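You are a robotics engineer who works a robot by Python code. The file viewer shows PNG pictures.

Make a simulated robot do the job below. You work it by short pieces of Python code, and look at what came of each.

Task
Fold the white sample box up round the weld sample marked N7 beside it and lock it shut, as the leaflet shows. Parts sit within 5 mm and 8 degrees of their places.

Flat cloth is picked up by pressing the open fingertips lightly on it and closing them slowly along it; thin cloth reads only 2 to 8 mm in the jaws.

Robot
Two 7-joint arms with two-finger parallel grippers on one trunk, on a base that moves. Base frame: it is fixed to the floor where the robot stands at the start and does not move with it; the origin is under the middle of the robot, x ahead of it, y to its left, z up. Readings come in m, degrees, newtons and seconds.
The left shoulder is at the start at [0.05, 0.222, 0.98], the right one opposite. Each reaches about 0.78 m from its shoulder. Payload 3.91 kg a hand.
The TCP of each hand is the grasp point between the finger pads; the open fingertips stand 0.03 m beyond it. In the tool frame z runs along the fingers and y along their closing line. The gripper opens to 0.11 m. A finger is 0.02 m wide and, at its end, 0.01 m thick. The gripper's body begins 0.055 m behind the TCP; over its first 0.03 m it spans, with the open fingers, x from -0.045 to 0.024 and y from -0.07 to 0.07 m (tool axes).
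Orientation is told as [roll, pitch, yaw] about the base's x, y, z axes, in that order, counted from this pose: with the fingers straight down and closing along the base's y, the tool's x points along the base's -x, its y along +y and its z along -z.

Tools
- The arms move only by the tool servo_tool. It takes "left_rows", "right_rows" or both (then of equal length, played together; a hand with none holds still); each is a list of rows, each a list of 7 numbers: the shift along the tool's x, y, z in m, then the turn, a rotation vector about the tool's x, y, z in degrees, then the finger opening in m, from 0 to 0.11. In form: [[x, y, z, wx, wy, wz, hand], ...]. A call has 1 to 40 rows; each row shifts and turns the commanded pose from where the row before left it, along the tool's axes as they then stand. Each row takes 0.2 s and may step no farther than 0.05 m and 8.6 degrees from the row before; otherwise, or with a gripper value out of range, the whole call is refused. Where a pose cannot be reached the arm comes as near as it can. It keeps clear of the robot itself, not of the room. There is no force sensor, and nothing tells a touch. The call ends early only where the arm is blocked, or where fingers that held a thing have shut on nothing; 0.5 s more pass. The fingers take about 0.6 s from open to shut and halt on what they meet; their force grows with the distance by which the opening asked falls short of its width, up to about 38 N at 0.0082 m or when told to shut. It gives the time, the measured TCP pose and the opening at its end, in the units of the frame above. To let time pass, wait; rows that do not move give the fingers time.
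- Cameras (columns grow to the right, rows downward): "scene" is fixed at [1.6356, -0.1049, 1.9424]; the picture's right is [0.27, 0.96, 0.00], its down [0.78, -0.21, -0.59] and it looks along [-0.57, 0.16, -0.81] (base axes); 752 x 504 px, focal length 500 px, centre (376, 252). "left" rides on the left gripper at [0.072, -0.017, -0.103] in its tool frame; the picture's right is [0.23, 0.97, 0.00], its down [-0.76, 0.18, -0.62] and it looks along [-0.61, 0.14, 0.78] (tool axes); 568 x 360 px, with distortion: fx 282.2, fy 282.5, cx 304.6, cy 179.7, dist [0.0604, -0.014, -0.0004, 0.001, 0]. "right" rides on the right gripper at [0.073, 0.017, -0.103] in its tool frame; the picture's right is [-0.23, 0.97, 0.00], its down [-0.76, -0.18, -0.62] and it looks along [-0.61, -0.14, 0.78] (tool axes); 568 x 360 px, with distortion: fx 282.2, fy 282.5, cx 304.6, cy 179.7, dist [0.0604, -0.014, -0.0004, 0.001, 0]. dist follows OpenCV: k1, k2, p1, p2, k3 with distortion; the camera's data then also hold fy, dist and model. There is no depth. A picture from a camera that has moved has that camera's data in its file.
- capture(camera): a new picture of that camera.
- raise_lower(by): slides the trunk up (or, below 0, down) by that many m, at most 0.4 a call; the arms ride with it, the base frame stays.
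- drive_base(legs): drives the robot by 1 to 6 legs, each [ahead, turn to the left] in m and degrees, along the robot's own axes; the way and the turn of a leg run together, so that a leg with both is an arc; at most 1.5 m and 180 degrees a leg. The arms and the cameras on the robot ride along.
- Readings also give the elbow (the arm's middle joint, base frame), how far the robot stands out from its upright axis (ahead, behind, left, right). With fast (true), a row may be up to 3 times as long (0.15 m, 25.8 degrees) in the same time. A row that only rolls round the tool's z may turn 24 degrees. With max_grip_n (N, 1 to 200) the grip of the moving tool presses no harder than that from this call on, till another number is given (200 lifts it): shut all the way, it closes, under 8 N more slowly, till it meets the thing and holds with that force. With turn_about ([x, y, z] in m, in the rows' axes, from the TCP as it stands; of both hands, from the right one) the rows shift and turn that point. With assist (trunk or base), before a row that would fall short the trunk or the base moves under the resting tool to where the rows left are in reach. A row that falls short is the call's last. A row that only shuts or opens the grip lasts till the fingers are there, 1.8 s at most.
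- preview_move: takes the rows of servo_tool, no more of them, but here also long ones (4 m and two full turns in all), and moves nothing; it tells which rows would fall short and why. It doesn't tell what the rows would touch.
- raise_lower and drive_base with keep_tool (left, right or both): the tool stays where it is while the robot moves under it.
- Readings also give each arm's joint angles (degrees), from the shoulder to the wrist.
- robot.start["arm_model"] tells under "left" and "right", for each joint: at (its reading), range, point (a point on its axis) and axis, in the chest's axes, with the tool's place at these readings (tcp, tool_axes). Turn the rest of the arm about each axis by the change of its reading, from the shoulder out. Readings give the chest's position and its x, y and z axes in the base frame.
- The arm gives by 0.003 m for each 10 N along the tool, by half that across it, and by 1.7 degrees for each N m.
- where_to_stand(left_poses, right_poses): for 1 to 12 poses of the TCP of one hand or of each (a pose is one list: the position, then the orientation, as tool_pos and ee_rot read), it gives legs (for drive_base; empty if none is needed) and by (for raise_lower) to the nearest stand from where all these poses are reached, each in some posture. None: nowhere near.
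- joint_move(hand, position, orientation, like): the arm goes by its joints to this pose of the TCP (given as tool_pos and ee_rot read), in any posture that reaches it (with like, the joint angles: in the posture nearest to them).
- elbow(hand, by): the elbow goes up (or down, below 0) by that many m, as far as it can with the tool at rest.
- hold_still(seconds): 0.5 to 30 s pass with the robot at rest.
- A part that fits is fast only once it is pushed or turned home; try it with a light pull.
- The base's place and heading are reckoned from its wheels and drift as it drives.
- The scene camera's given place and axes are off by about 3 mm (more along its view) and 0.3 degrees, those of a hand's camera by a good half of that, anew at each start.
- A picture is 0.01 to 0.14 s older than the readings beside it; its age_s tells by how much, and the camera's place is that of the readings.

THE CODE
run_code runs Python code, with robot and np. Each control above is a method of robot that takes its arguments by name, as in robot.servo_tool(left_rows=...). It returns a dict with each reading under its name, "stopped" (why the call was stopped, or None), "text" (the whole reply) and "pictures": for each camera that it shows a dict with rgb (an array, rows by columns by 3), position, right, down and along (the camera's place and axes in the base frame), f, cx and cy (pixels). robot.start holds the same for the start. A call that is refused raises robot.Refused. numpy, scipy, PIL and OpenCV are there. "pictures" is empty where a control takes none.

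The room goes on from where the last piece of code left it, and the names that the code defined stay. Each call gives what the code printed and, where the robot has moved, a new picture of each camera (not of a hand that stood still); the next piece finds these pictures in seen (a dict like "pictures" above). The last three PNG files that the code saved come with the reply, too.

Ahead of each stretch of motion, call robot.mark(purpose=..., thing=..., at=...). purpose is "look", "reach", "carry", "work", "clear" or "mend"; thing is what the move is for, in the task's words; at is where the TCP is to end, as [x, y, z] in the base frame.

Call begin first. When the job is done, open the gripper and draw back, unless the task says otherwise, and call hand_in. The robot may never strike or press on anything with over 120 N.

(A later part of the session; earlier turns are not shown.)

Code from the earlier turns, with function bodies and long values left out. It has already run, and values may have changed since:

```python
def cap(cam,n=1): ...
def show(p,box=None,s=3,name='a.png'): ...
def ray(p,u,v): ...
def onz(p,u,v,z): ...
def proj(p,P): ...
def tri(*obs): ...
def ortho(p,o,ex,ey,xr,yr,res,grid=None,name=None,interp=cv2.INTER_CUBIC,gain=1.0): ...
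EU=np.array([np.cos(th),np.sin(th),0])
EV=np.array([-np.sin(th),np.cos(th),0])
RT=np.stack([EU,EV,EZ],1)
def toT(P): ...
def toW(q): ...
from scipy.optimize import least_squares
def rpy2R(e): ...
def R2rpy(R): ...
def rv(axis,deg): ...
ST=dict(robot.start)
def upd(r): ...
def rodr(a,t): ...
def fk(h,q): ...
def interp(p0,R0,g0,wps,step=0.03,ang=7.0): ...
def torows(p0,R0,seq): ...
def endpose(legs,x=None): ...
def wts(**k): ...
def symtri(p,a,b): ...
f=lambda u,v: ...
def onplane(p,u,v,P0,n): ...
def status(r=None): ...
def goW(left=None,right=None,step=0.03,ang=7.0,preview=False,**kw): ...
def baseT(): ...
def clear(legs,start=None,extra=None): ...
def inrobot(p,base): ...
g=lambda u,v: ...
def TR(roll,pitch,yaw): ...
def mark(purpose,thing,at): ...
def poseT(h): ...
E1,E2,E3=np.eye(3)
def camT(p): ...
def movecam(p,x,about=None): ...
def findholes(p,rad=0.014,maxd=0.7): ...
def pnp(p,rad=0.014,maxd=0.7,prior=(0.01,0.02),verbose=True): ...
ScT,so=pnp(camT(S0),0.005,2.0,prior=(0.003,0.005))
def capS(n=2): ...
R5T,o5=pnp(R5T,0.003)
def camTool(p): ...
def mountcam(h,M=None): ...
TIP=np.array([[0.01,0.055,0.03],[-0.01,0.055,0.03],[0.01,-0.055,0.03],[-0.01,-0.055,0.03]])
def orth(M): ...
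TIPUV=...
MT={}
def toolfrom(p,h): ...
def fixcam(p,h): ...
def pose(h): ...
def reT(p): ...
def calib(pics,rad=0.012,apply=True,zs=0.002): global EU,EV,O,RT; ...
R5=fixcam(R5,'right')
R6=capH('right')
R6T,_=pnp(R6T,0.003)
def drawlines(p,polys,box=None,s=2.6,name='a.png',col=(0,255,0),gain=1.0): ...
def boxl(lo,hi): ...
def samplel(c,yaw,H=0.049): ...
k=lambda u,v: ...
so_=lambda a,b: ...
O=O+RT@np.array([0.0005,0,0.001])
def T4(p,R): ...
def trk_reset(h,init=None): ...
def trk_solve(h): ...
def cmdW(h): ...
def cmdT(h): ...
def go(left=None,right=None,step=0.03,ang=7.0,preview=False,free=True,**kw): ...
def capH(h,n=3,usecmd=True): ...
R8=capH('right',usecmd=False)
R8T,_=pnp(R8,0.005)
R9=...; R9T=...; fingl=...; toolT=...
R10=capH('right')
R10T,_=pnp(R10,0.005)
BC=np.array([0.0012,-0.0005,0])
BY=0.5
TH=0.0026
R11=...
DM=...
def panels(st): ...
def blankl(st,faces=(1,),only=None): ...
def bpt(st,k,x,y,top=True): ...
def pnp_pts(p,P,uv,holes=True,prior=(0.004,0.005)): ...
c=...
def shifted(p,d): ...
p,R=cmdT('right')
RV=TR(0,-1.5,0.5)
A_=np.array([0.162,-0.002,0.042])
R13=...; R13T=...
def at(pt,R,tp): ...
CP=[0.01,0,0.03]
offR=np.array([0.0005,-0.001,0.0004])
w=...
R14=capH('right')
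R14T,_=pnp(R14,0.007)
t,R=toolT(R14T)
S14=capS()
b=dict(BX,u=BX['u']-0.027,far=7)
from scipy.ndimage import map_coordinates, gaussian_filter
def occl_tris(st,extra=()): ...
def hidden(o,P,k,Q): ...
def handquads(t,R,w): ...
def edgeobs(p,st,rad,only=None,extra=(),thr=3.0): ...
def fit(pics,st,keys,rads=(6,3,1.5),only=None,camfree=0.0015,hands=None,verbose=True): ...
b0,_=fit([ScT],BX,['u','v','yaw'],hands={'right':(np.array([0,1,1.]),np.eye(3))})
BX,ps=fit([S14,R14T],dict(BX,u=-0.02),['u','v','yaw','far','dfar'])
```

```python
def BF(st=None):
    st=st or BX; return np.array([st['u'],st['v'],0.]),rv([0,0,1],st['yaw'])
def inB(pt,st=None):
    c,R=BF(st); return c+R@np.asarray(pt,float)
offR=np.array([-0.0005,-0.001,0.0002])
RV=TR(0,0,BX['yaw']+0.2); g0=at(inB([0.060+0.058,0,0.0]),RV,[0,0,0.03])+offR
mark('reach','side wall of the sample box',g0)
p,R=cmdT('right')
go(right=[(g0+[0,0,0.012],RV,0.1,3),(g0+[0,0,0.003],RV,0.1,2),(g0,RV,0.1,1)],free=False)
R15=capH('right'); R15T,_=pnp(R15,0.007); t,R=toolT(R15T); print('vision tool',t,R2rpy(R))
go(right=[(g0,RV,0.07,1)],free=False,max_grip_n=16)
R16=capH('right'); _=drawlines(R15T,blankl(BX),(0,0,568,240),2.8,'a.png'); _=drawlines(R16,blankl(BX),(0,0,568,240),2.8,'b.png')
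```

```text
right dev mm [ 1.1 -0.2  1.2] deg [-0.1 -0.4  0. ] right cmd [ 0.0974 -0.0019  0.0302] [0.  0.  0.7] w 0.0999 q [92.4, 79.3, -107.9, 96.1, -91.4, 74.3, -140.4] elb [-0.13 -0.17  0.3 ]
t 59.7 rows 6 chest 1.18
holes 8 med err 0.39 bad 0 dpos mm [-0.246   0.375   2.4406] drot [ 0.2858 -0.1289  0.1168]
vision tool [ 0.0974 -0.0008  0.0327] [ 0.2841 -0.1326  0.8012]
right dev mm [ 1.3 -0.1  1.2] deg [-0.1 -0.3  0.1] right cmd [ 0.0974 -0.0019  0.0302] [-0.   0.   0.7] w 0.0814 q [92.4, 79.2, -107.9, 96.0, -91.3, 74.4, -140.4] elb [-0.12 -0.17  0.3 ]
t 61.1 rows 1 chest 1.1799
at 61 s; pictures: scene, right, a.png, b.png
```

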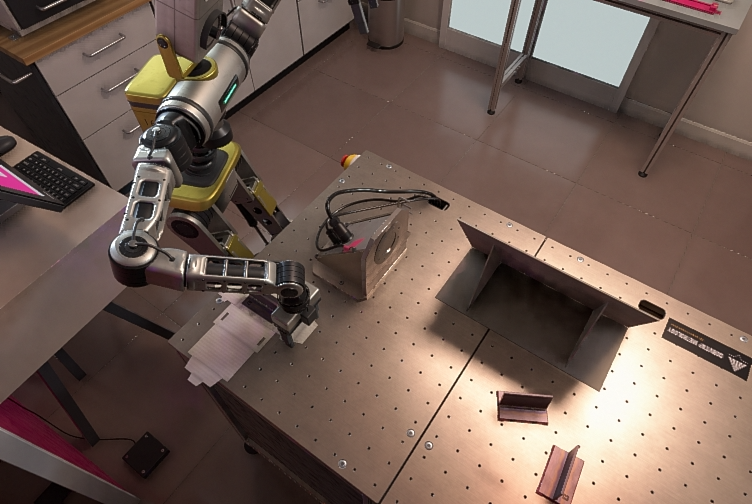

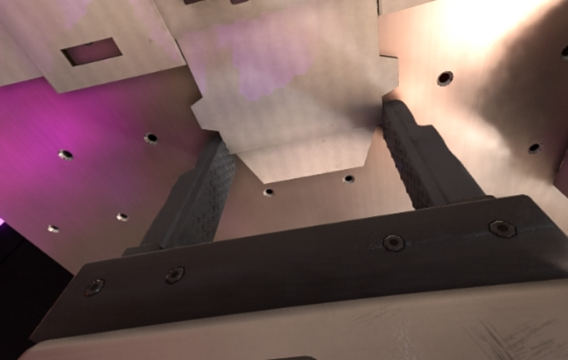

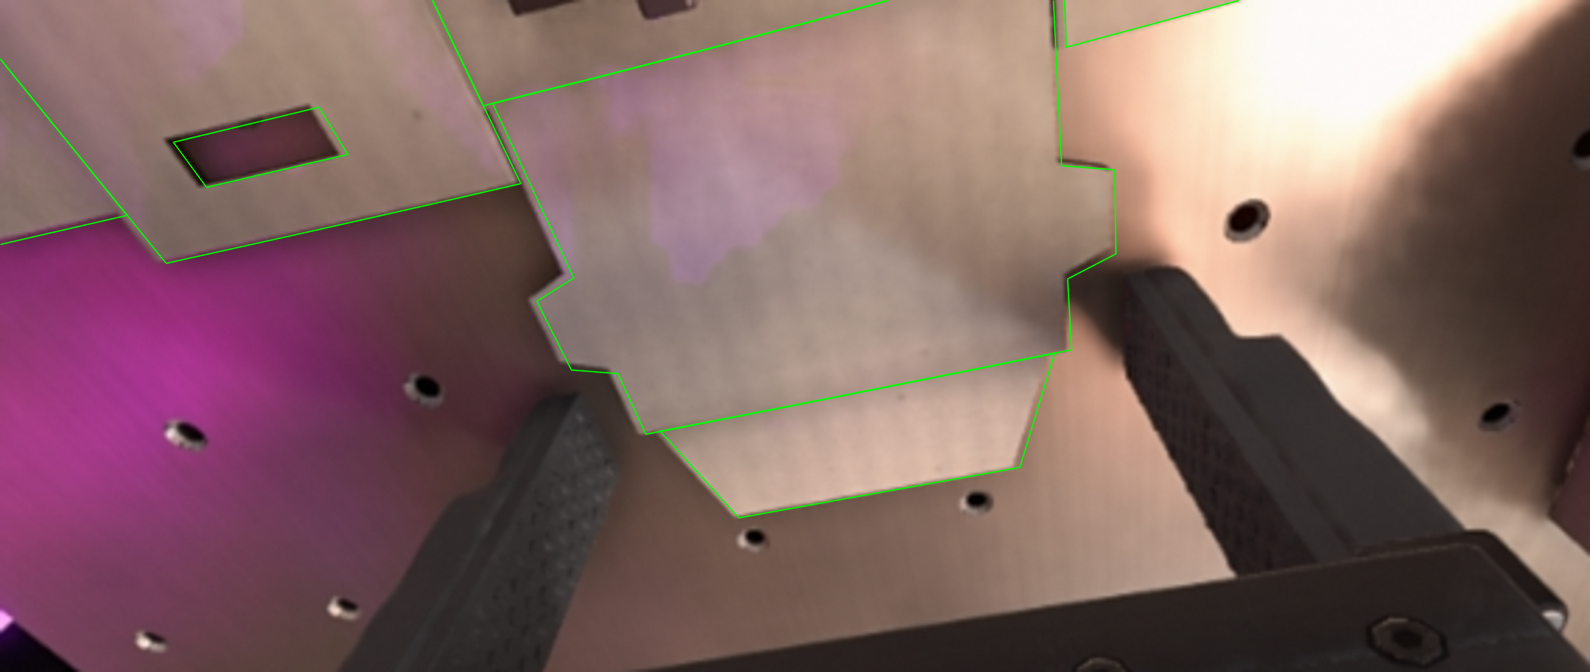

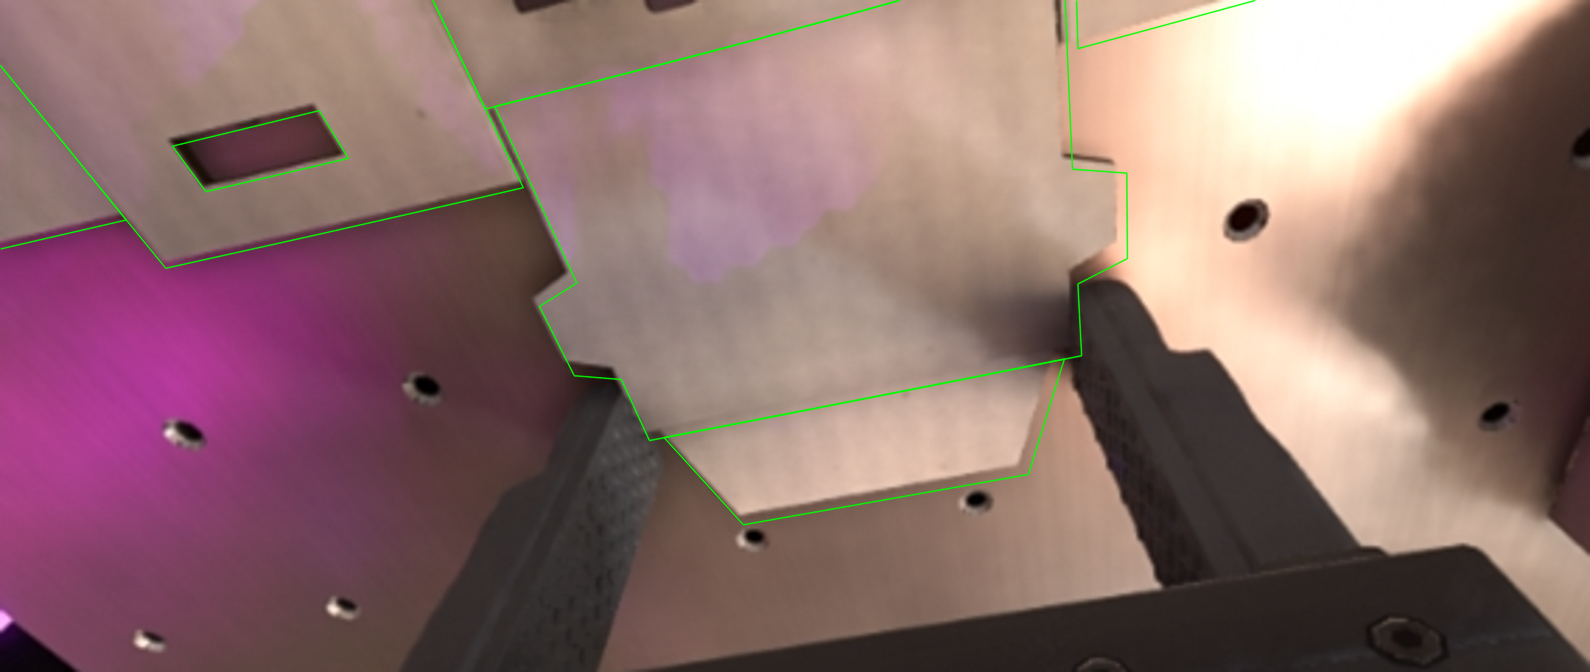

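```python
p0,R0_=cmdT('right'); hg=inB([0.060,0,0.0013])+[-0.0005,0,-0.001]; ax=BF()[1][:,1]
w=[]
for a in (3,8,14,20,26,32,37,40):
    Rr_=rv(ax,-a); w.append((hg+Rr_@(p0-hg)+[-0.012*a/40,0,0.001],Rr_@R0_,None,1))
mark('work','side wall of the sample box',w[-1][0])
if go(right=w,preview=True):
    go(right=w,free=False)
    R17=capH('right'); S17=capS()
    b,ps=fit([S17,R17],dict(BX,u=BX['u']-0.012,far=40,dfar=0),['u','v','yaw','far','dfar'])
    _=drawlines(ps[1],blankl(b),(0,0,568,240),2.8,'a.png')
    _=drawlines(S17,blankl(b),(170,250,350,400),8,'b.png',gain=1.2)
```

```text
8 every row is in reach
right dev mm [ 0.2  1.7 -1.8] deg [-0.1 -0.2  0.3] right cmd [ 0.0526 -0.0021  0.0615] [ -0.2 -40.    0.7] w 0.0814 q [93.9, 103.3, -116.6, 133.2, -146.6, 55.8, -107.2] elb [-0.24 -0.22  0.29]
t 63.2 rows 8 chest 1.1798
fit {'u': -0.0351, 'v': -0.0006, 'yaw': 0.7, 'far': 36.0, 'dfar': 1.6} cam mm [-0.5  3.1 -2.3] n 405 inl 0.96
at 63 s; pictures: scene, right, a.png, b.png
```

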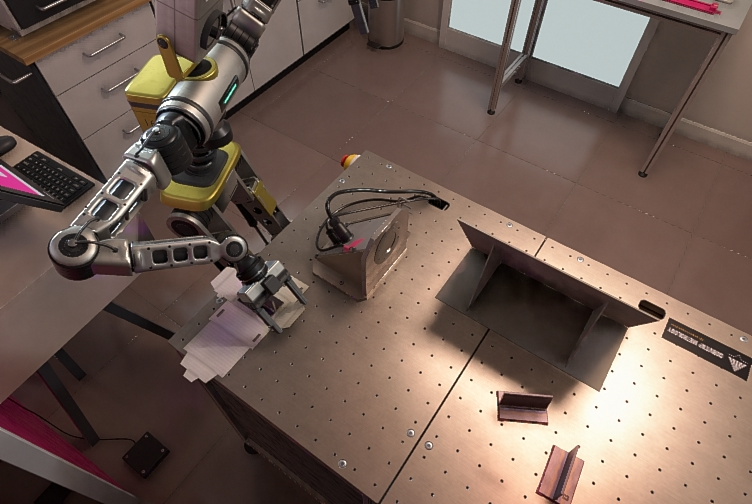

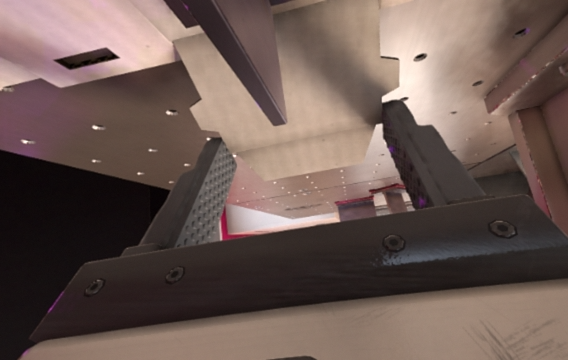

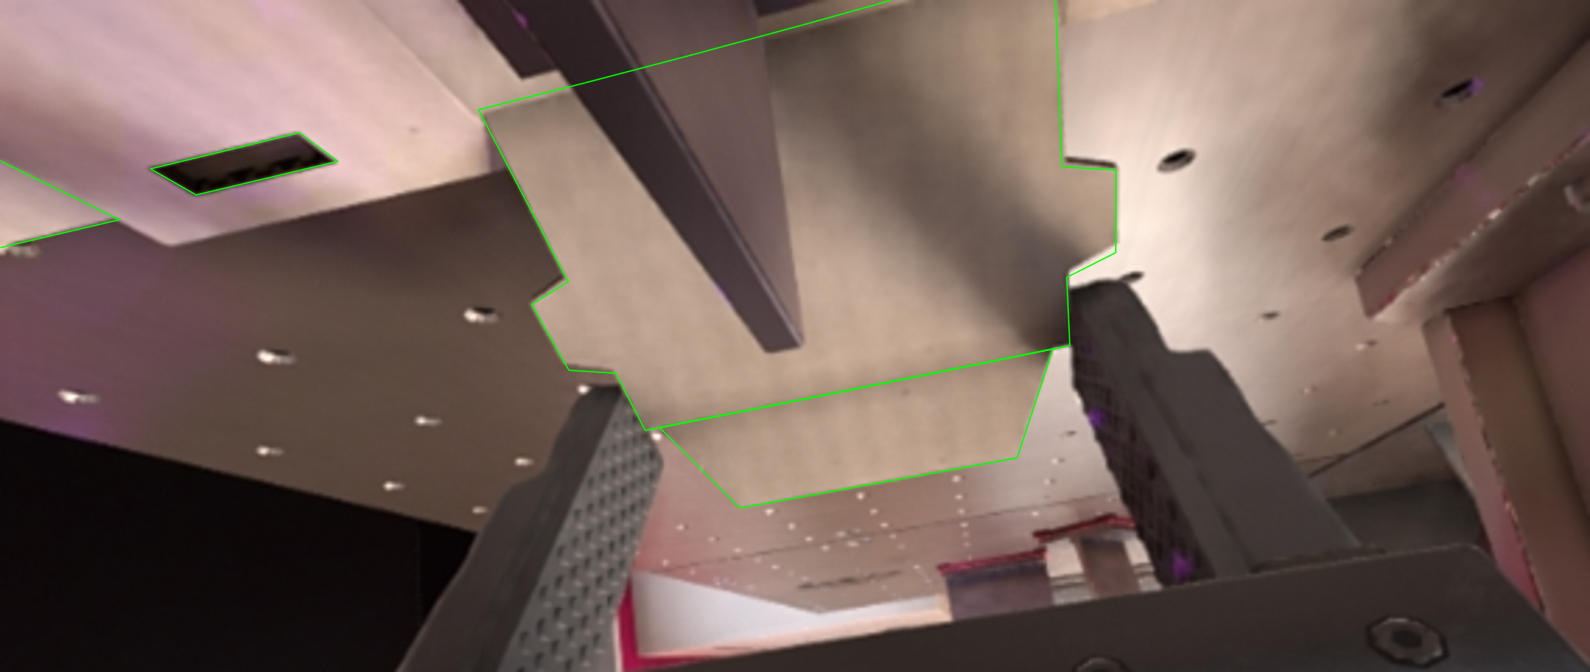

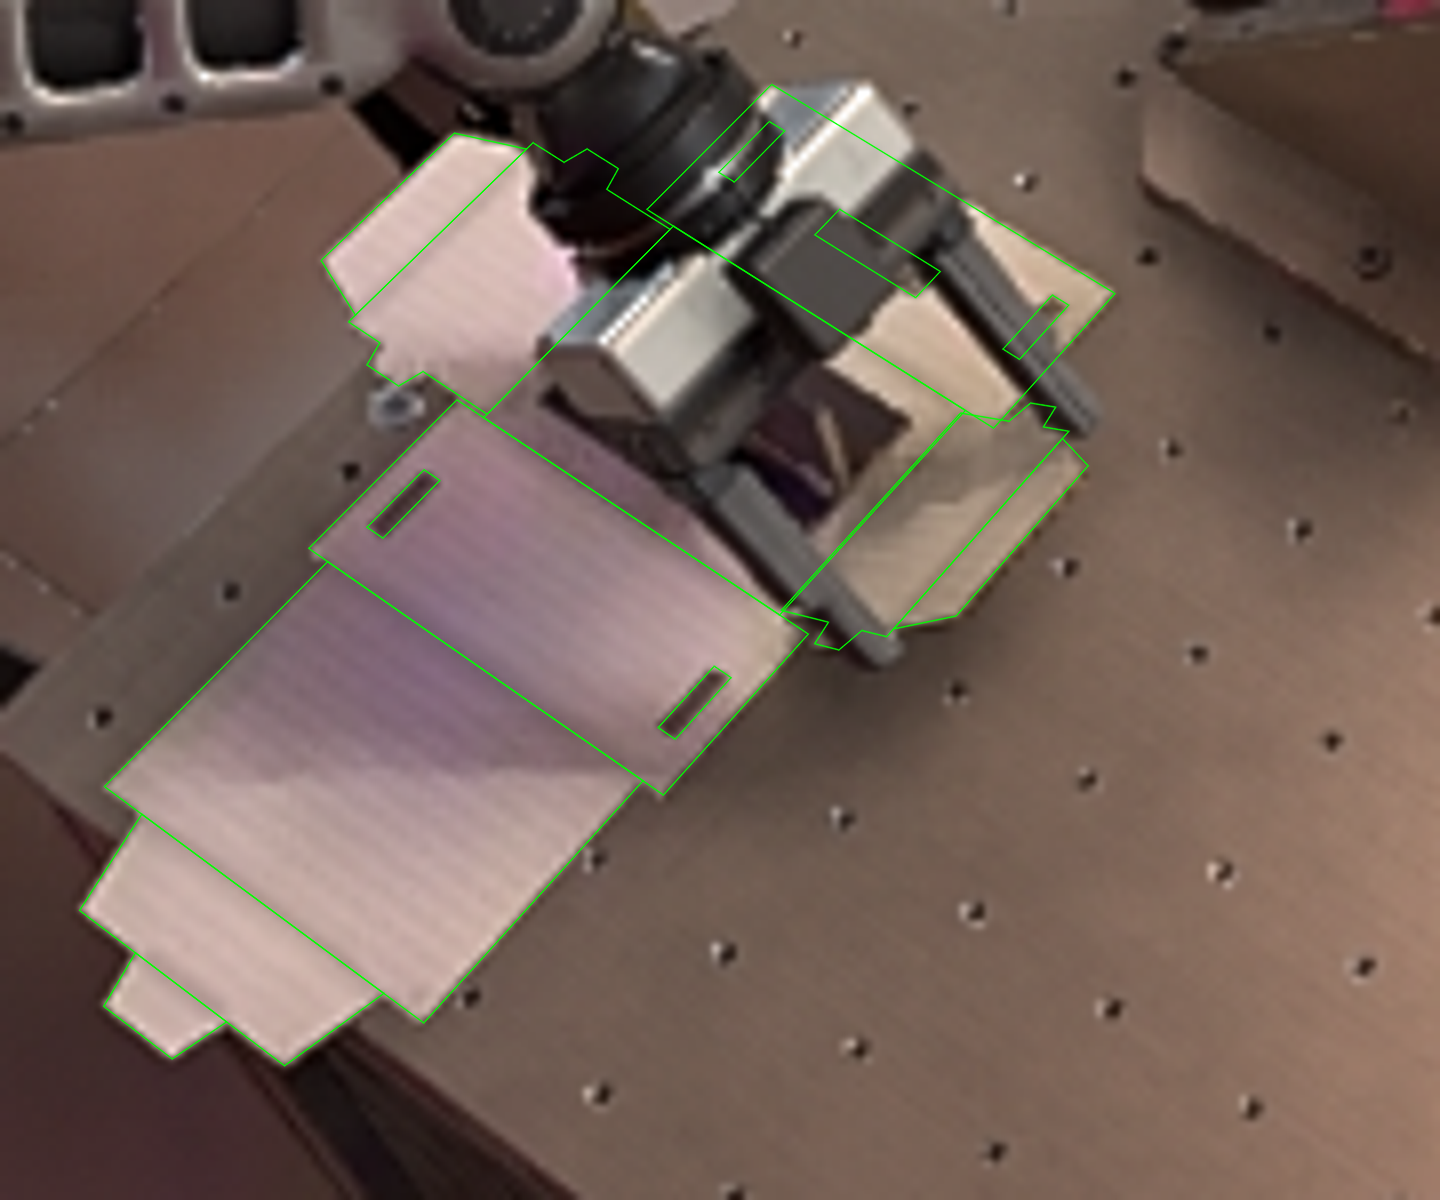

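```python
p,R=cmdT('right'); bheld=b
go(right=[(p,R,0.108,1)],free=False)
R18=capH('right'); S18=capS()
show(R18,(0,0,568,240),2.8,'a.png'); show(S18,(170,250,350,400),8,'b.png')
```

```text
right dev mm [ 0.1  2.4 -0.4] deg [ 0.  -0.2  0.1] right cmd [ 0.0526 -0.0021  0.0615] [ -0.2 -40.    0.7] w 0.1083 q [93.9, 103.6, -116.4, 133.4, -146.4, 55.8, -107.5] elb [-0.24 -0.22  0.29]
t 63.7 rows 1 chest 1.1799
at 64 s; pictures: scene, right, a.png, b.png
```

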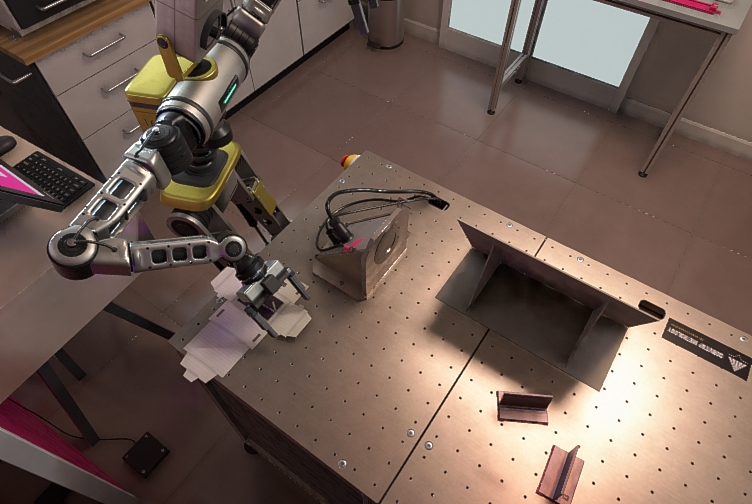

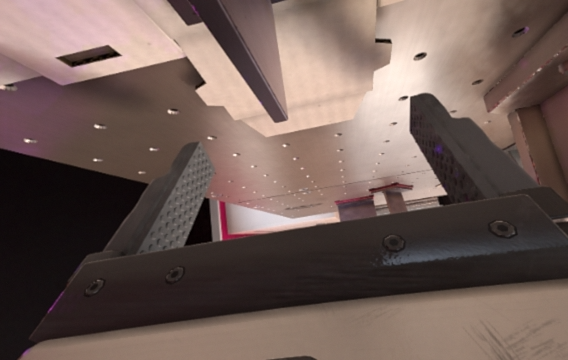

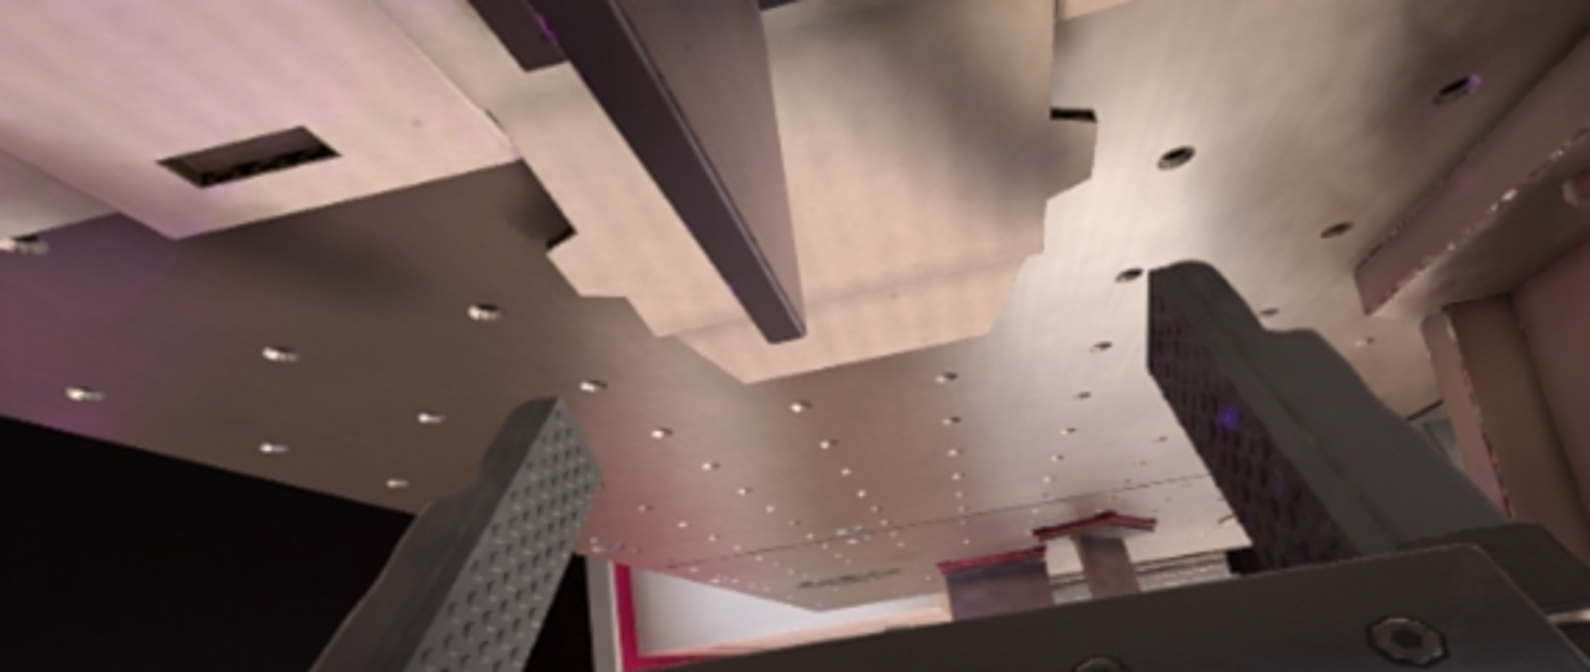

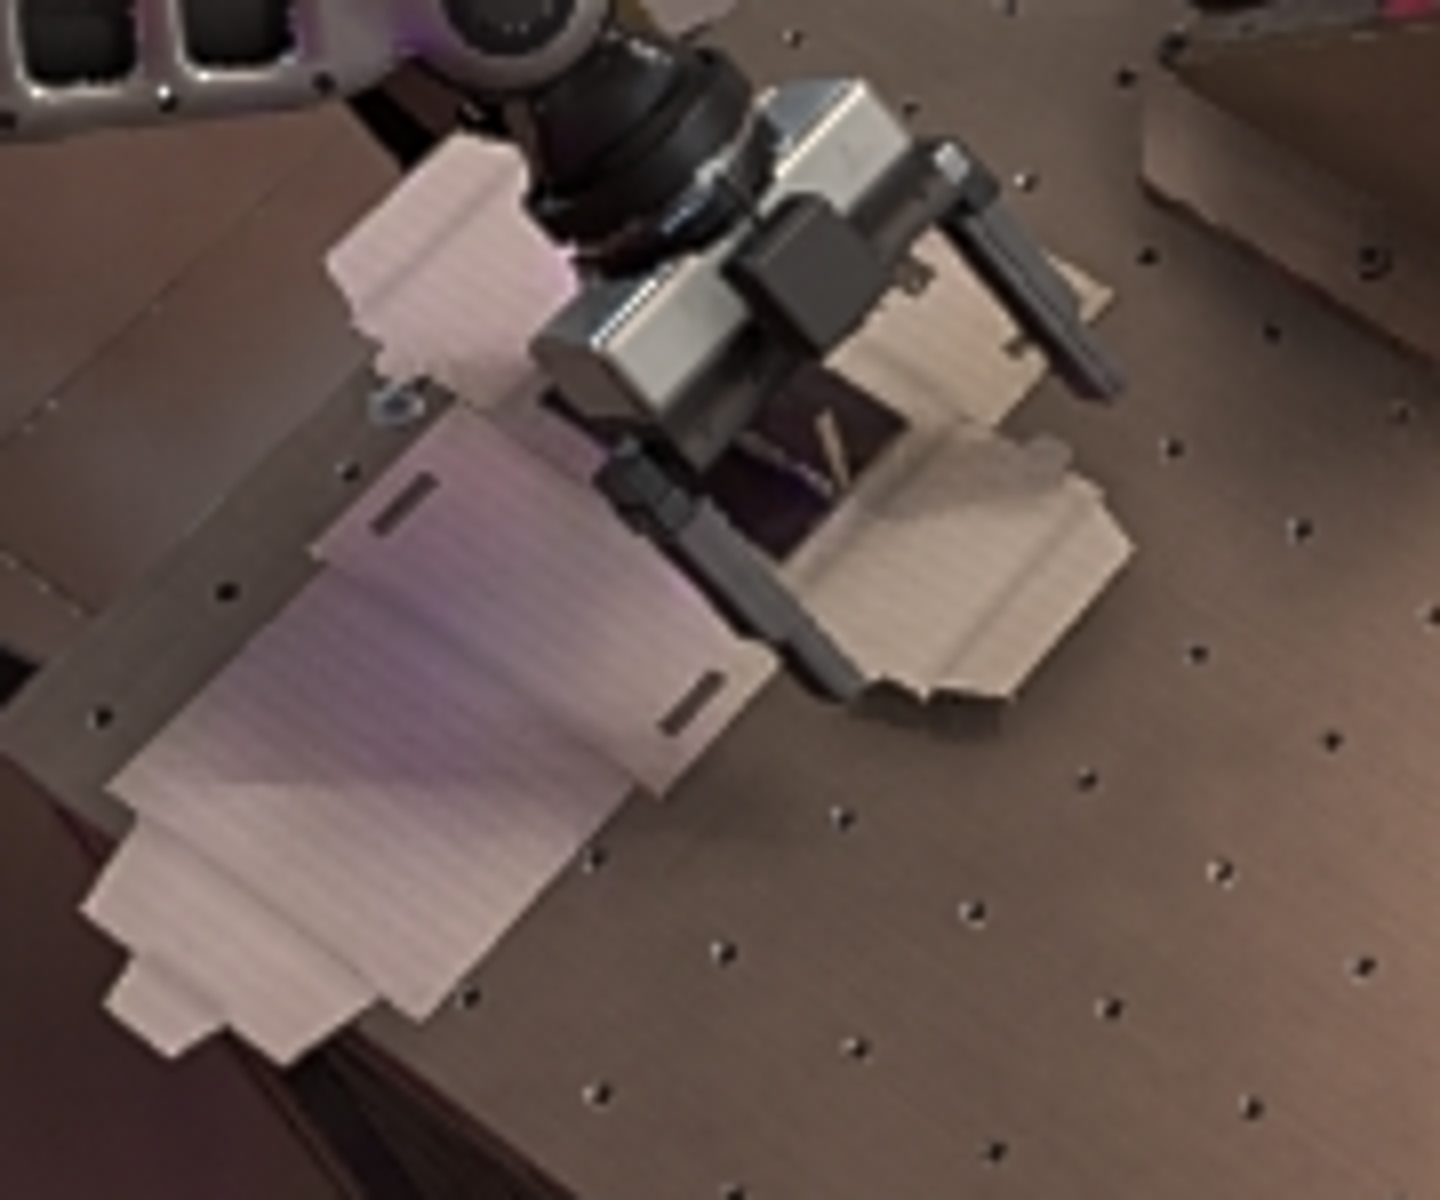

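```python
BX,ps=fit([S18,shifted(R18,[0,0.003,-0.001])],dict(bheld,far=14),['u','v','yaw','far','dfar'])
b,_=fit([S18],dict(BX),['u','v','yaw','far','near','front','back','lid'])
b,_=fit([S17],dict(bheld),['u','v','yaw','far','z'])
_=drawlines(ps[1],blankl(BX),(0,0,568,240),2.8,'a.png')
d=np.clip(128+3*(S18['rgb'].astype(float)-S17['rgb']),0,255).astype(np.uint8); show(d,(170,250,350,400),8,'b.png')
R18T,_=pnp(R18,0.007); R17T,_=pnp(R17,0.007)
for P_,uv in ((R17T,(172,245)),(R18T,(178,238))): print(onz(P_,uv[0]/2.8-.5,uv[1]/2.8-.5,TH))
for P_,uv in ((R17T,(785,349)),(R18T,(787,340))): print(onplane(P_,uv[0]/2.8-.5,uv[1]/2.8-.5,[BX['u']+0.05,0,0],E1))
```

```text
fit {'u': -0.0351, 'v': -0.0009, 'yaw': 0.7, 'far': 10.4, 'dfar': 3.7} cam mm [-0.5 -0.6 -0.4] n 423 inl 0.98
fit {'u': -0.0354, 'v': -0.0008, 'yaw': 0.4, 'far': 10.7, 'near': -0.6, 'front': 1.9, 'back': -1.9, 'lid': 1.5} cam mm [] n 314 inl 0.99
fit {'u': -0.0368, 'v': 0.0, 'yaw': 0.6, 'far': 36.1, 'z': -0.0034} cam mm [] n 298 inl 0.95
holes 15 med err 0.41 bad 1 dpos mm [-1.1141  2.3693 -2.0694] drot [ 0.0889 -0.3896 -0.0388]
holes 13 med err 0.36 bad 2 dpos mm [-0.0071  2.409  -2.7963] drot [ 0.0695 -0.2515 -0.0046]
[ 0.038  -0.1049  0.0026]
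[ 0.0369 -0.1038  0.0026]
[0.0149 0.0004 0.0519]
[0.0149 0.0005 0.0514]
at 64 s; pictures: a.png, b.png
```

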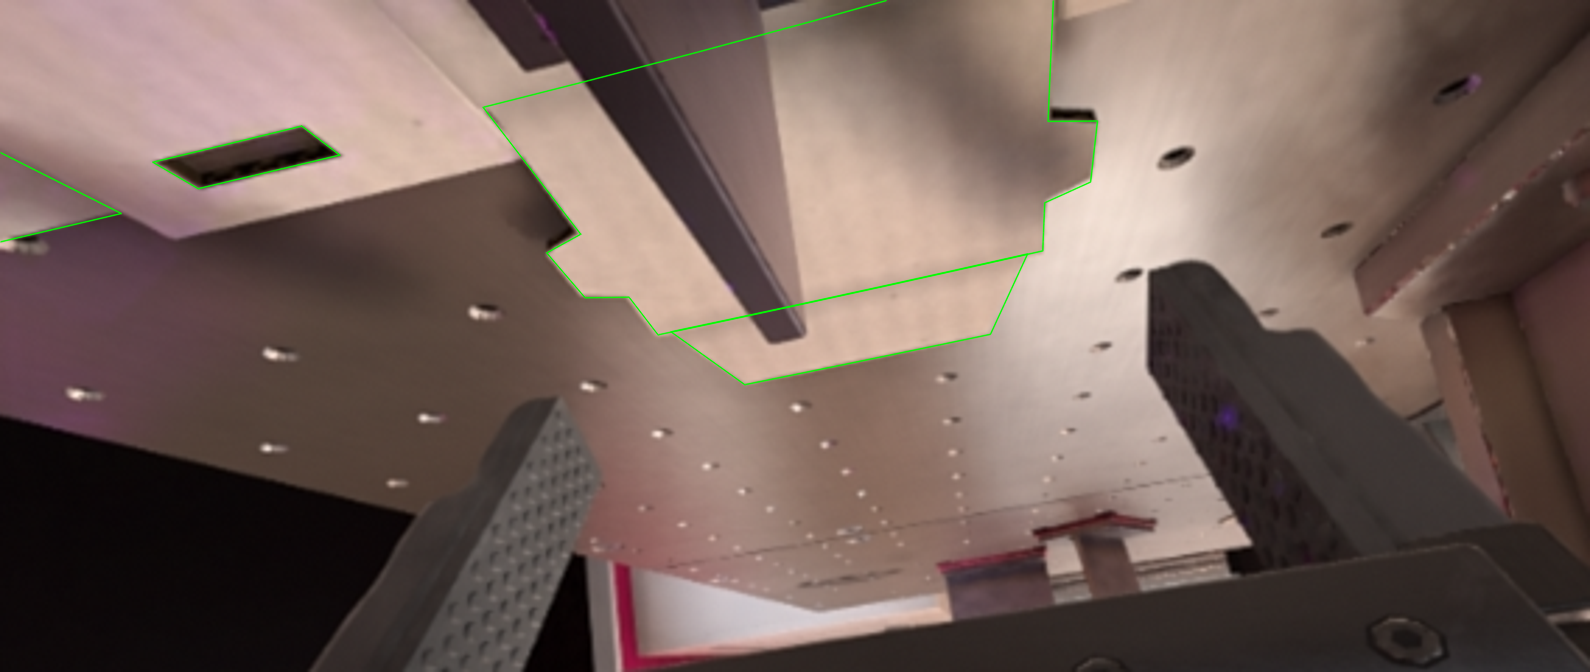

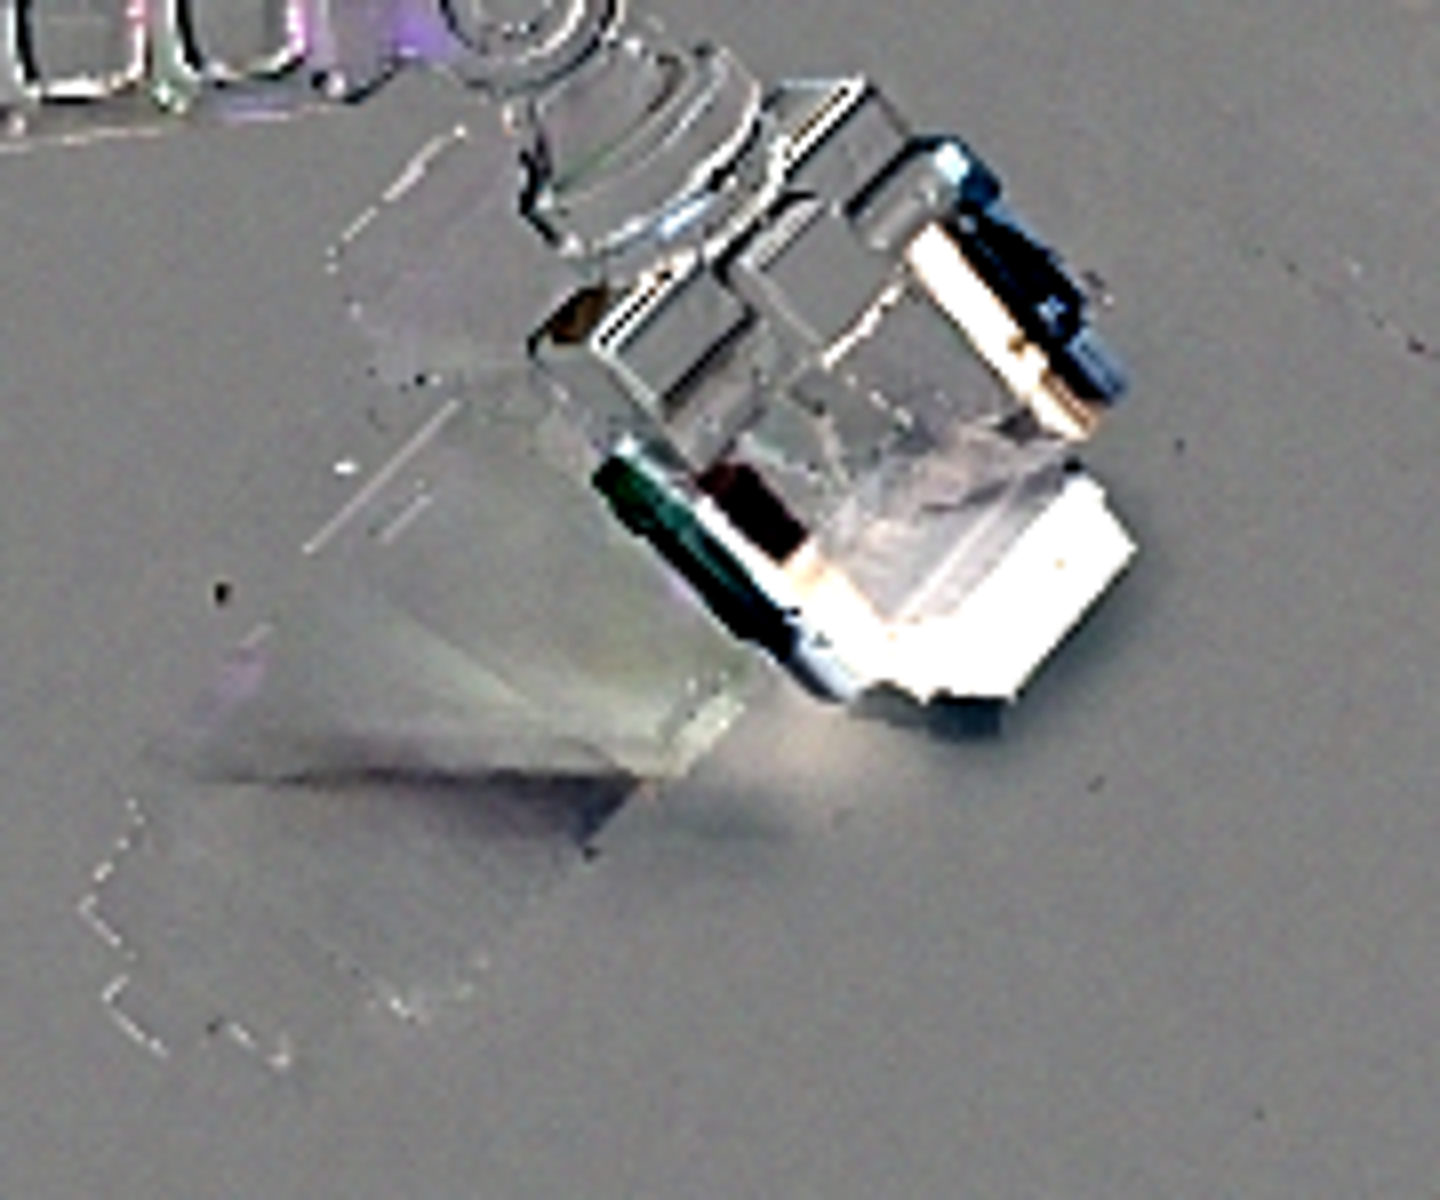

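```python
def wallpt(st,k,s,y=0,zz=0):
    T=panels(st)[k][0]; return T[:3,:3]@[s,y,zz]+T[:3,3]
for pit in (45,40):
    Rg=TR(0,pit,0.7); g0=at(wallpt(BX,'far',0.048),Rg,[0.002,0,0.03])
    hg=inB([0.060,0,0.0013]); ax=BF()[1][:,1]
    w1=[(g0+[0.004,0,0.012],Rg,0.1,11),(g0,Rg,0.1,2)]
    w2=[(hg+rv(ax,-a)@(g0-hg),rv(ax,-a)@Rg,None,1) for a in np.linspace(0,86,15)[1:]]
    go(right=w1+w2,preview=True)
```

```text
27 every row is in reach
27 right hand would fall short: row 27 (row 27: joint 4 at its end (1 is at the shoulder); short by 0.006 m and 3.0 degrees; the last pose is in reach with the trunk moved by 0.05 m; with assist the robot looks for a place from which the rows are in reach)
at 64 s; pictures: scene
```

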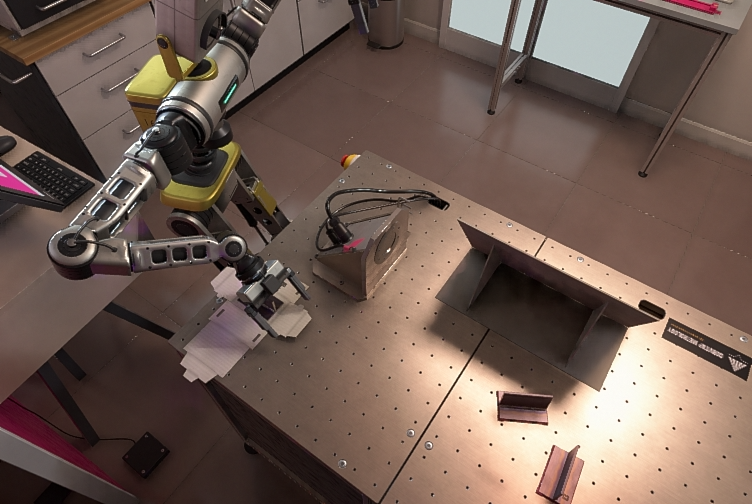

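```python
Rg=TR(0,45,0.7); g0=at(wallpt(BX,'far',0.048),Rg,[0.002,0,0.03])
mark('reach','side wall of the sample box',g0)
go(right=[(g0+[0.003,-0.001,0.012],Rg,0.104,11),(g0+[0.002,-0.001,0.007],Rg,0.104,1)])
R19=capH('right'); S19=capS()
b,ps=fit([S19,R19],BX,['u','v','yaw'],camfree=0.004); t,R=toolT(ps[1]); print(t-cmdT('right')[0])
_=drawlines(ps[1],blankl(b),(0,0,568,240),2.8,'a.png')
_=drawlines(S19,blankl(b)+fingl(t,R,0.104),(200,250,380,400),8,'b.png',gain=1.2)
```

```text
right dev mm [ 0.8 -0.   0.6] deg [ 0.3 -0.1  0.2] right cmd [ 0.0969 -0.0004  0.037 ] [ 0.  45.   0.7] w 0.1043 q [82.9, 49.0, -111.4, 41.3, -62.5, 112.9, -167.4] elb [-0.04 -0.04  0.27]
t 66.6 rows 12 chest 1.1798
fit {'u': -0.0344, 'v': -0.0008, 'yaw': 0.4} cam mm [ 3.8  1.  -0.1] n 551 inl 0.89
[ 0.0038  0.001  -0.0001]
at 67 s; pictures: scene, right, a.png, b.png
```

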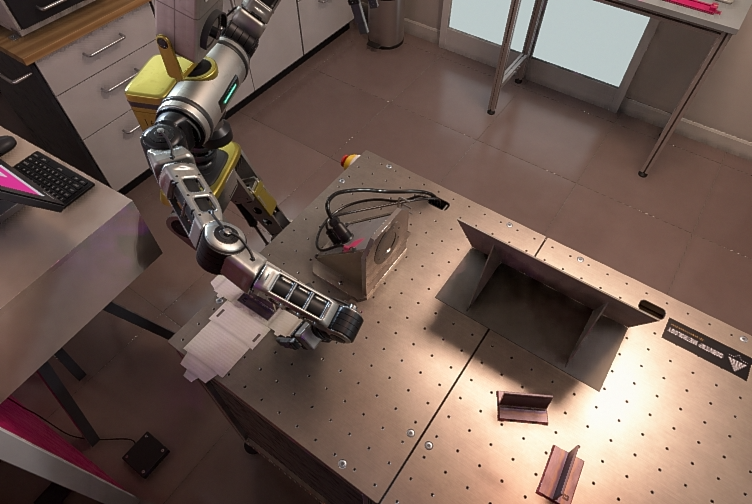

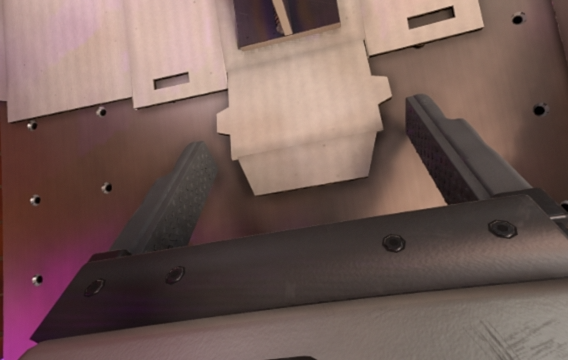

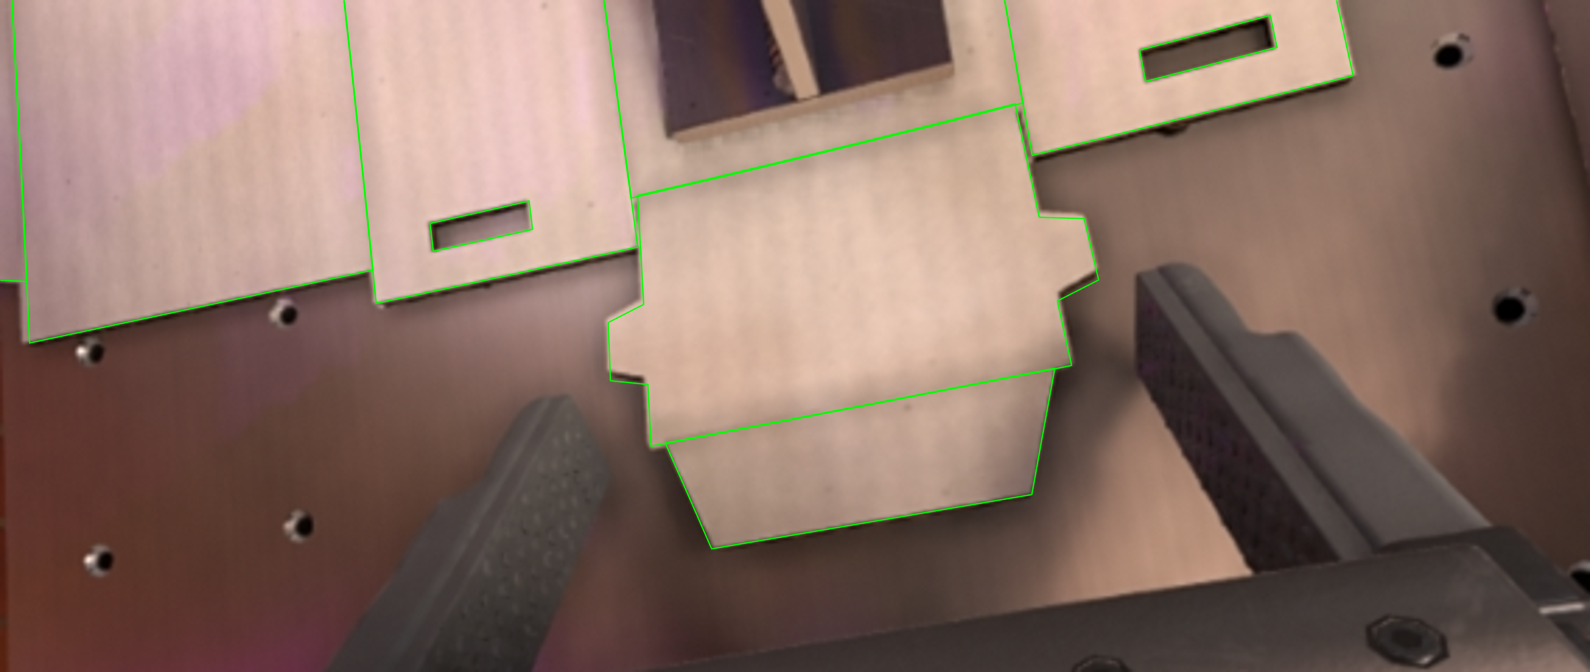

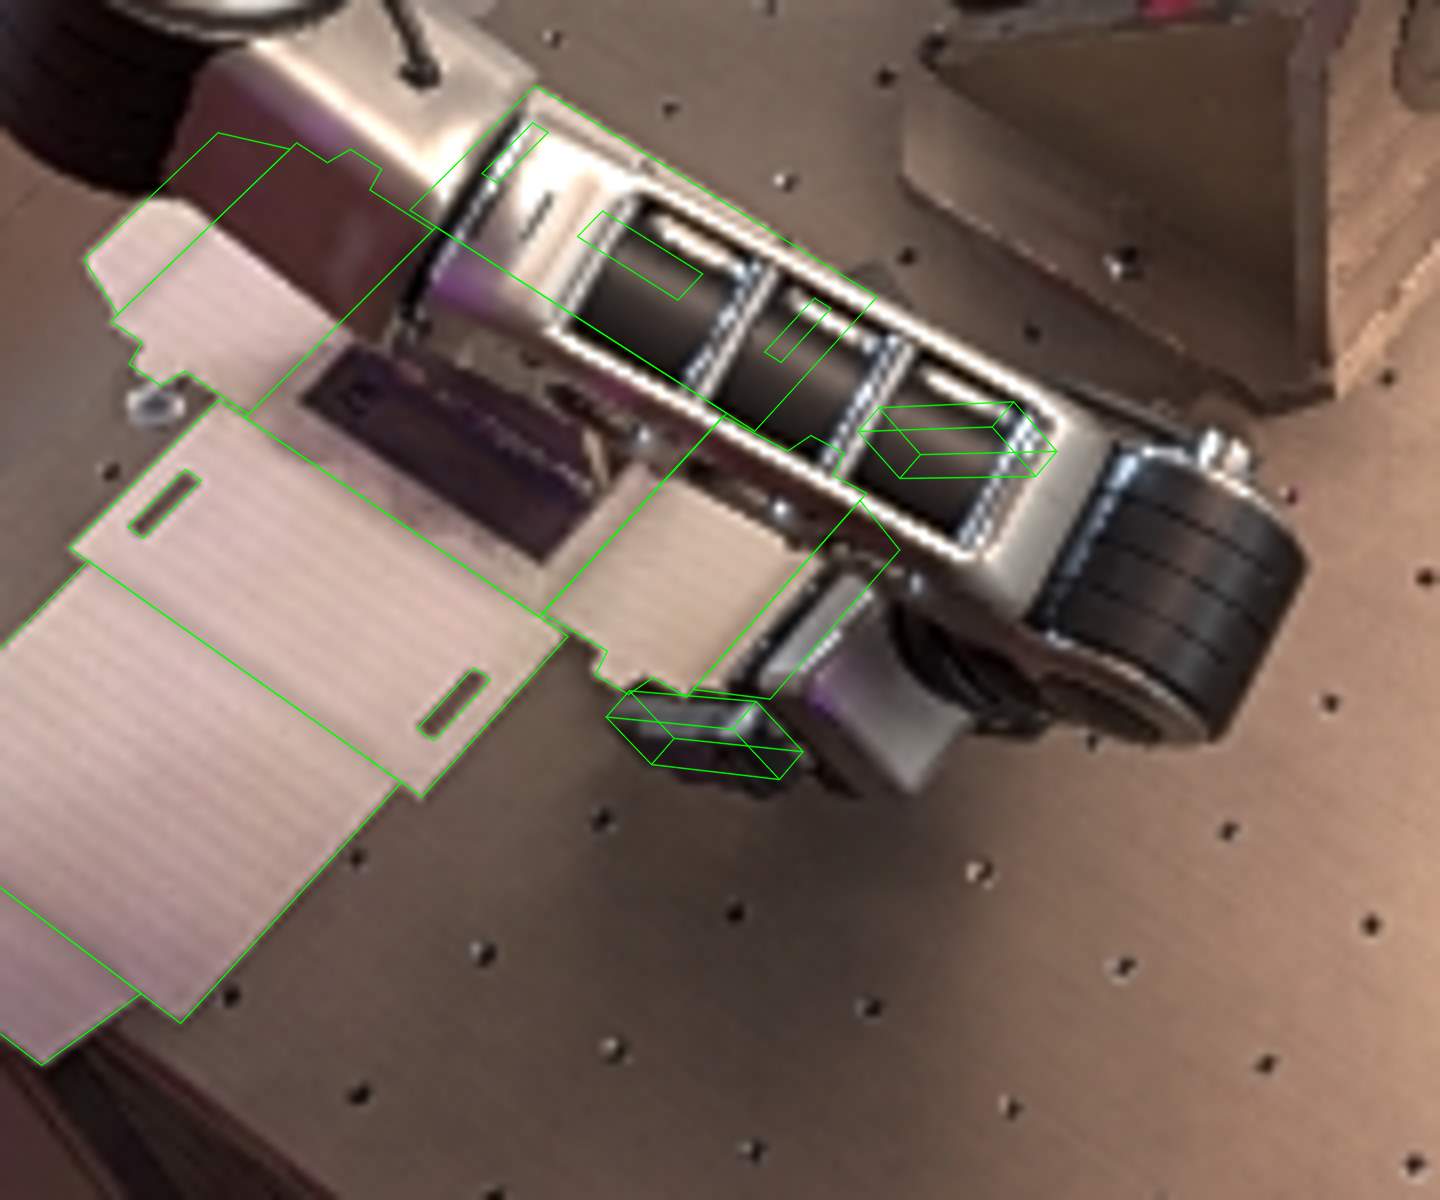

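```python
CAL={'right':[],'left':[]}
def addcal(p,pT):
    ob=findholes(pT,0.003,0.45); ob=[o for o in ob if np.linalg.norm(proj(pT,o[0][None])[0]-o[1])<2.5]
    if len(ob)>=4: CAL[p['hand']].append((p,np.array([o[0] for o in ob]),np.array([o[1] for o in ob])))
    return len(ob)
R19T,_=pnp(ps[1],0.004)
print([addcal(a_,b_) for a_,b_ in ((R5,R5T),(R6,R6T),(R8,R8T),(R9,R9T),(R10,R10T),(R13,R13T),(R14,R14T),(R18,R18T),(R19,R19T))])
CAL['right'].append((R11,np.array([bpt(b0,'base',*a_) for a_,b_ in c]),np.array([np.array(b_)/2.8-.5 for a_,b_ in c])))
def bundle(h,data,apply=False,fixmount=False):
    global O,RT,EU,EV
    n=len(data); c0=mountcam(h)
    def mount(x):
        q=movecam(c0,x[4:10]); return q,(q['position'],np.stack([q['right'],q['down'],q['along']],1))
    def fn(x):
        q,m=mount(x); r=[x[4:7]/0.002,x[7:10]/0.003,[(O[2]-x[2]-0.88)/0.002],[x[10]/0.001,x[11]/0.002]]
        r.append((proj(q,TIP+np.sign(TIP)*[0,x[10],x[11]])-TIPUV[h]).ravel()/0.5)
        for i,(p,P,uv) in enumerate(data):
            t,R=p['toolx']; t=toT(t); R=RT.T@R; cc=dict(p); cc['position']=t+R@m[0]; cc['right'],cc['down'],cc['along']=(R@m[1]).T
            e=x[12+6*i:18+6*i]; cc=movecam(movecam(cc,e,t),np.r_[x[:3],0,0,x[3]],np.zeros(3))
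            r+=[(proj(cc,P)-uv).ravel()/0.8,e[:3]/0.0008,e[3:]/0.0025]
        return np.concatenate(r)
    s=least_squares(fn,np.zeros(12+6*n),loss='soft_l1',x_scale=1e-3); x=s.x
    print('table',x[:3]*1000,np.degrees(x[3]),'mount',x[4:7]*1000,np.degrees(x[7:10]),'tip',x[10:12]*1000)
    print((x[12:].reshape(-1,6)*[1000,1000,1000,57.3,57.3,57.3]).round(1))
    if apply:
        MT[h]=mount(x)[1]; Rz=rv([0,0,1],np.degrees(x[3])); RT=RT@Rz.T; O=O-RT@x[:3]; EU,EV=RT[:,0],RT[:,1]
bundle('right',CAL['right'],True); print(O)
R19=reT(R19); BX,ps=fit([S19,R19],BX,['u','v','yaw'],camfree=0.004); t,R=toolT(ps[1]); print(t-cmdT('right')[0])
```

```text
holes 5 med err 0.16 bad 0 dpos mm [-1.9781 -0.8678  0.8193] drot [ 0.3275 -0.2702  0.0002]
[17, 32, 29, 20, 9, 13, 12, 15, 5]
table [ 0.8186  1.2758 -1.8239] -0.009120877300825912 mount [ 1.0401  0.4902 -0.436 ] [-0.1268  0.0396 -0.2113] tip [ 0.3201 -1.6506]
[[ 0.1 -1.5  0.2 -0.1 -0.1 -0. ]
 [ 0.  -0.2 -0.4  0.1  0.1 -0. ]
 [ 0.2 -1.   0.7  0.1  0.  -0.1]
 [-0.9  0.9  0.2  0.  -0.   0.2]
 [ 0.3  0.1  0.4 -0.  -0.  -0. ]
 [-0.8 -0.1 -1.   0.1  0.  -0.1]
 [ 0.2 -0.1 -0.7  0.  -0.  -0.3]
 [ 0.1  0.6 -0.5  0.  -0.2 -0. ]
 [ 0.3 -0.1  0.   0.  -0.   0.2]
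 [-0.1  1.8  0.7  0.1  0.1  0.3]]
[ 0.9789 -0.1812  0.8807]
fit {'u': -0.0343, 'v': -0.0008, 'yaw': 0.3} cam mm [ 1.7 -0.5 -0.3] n 550 inl 0.9
[ 0.0017 -0.0005 -0.0003]
at 67 s; pictures: none, as the robot has not moved
```

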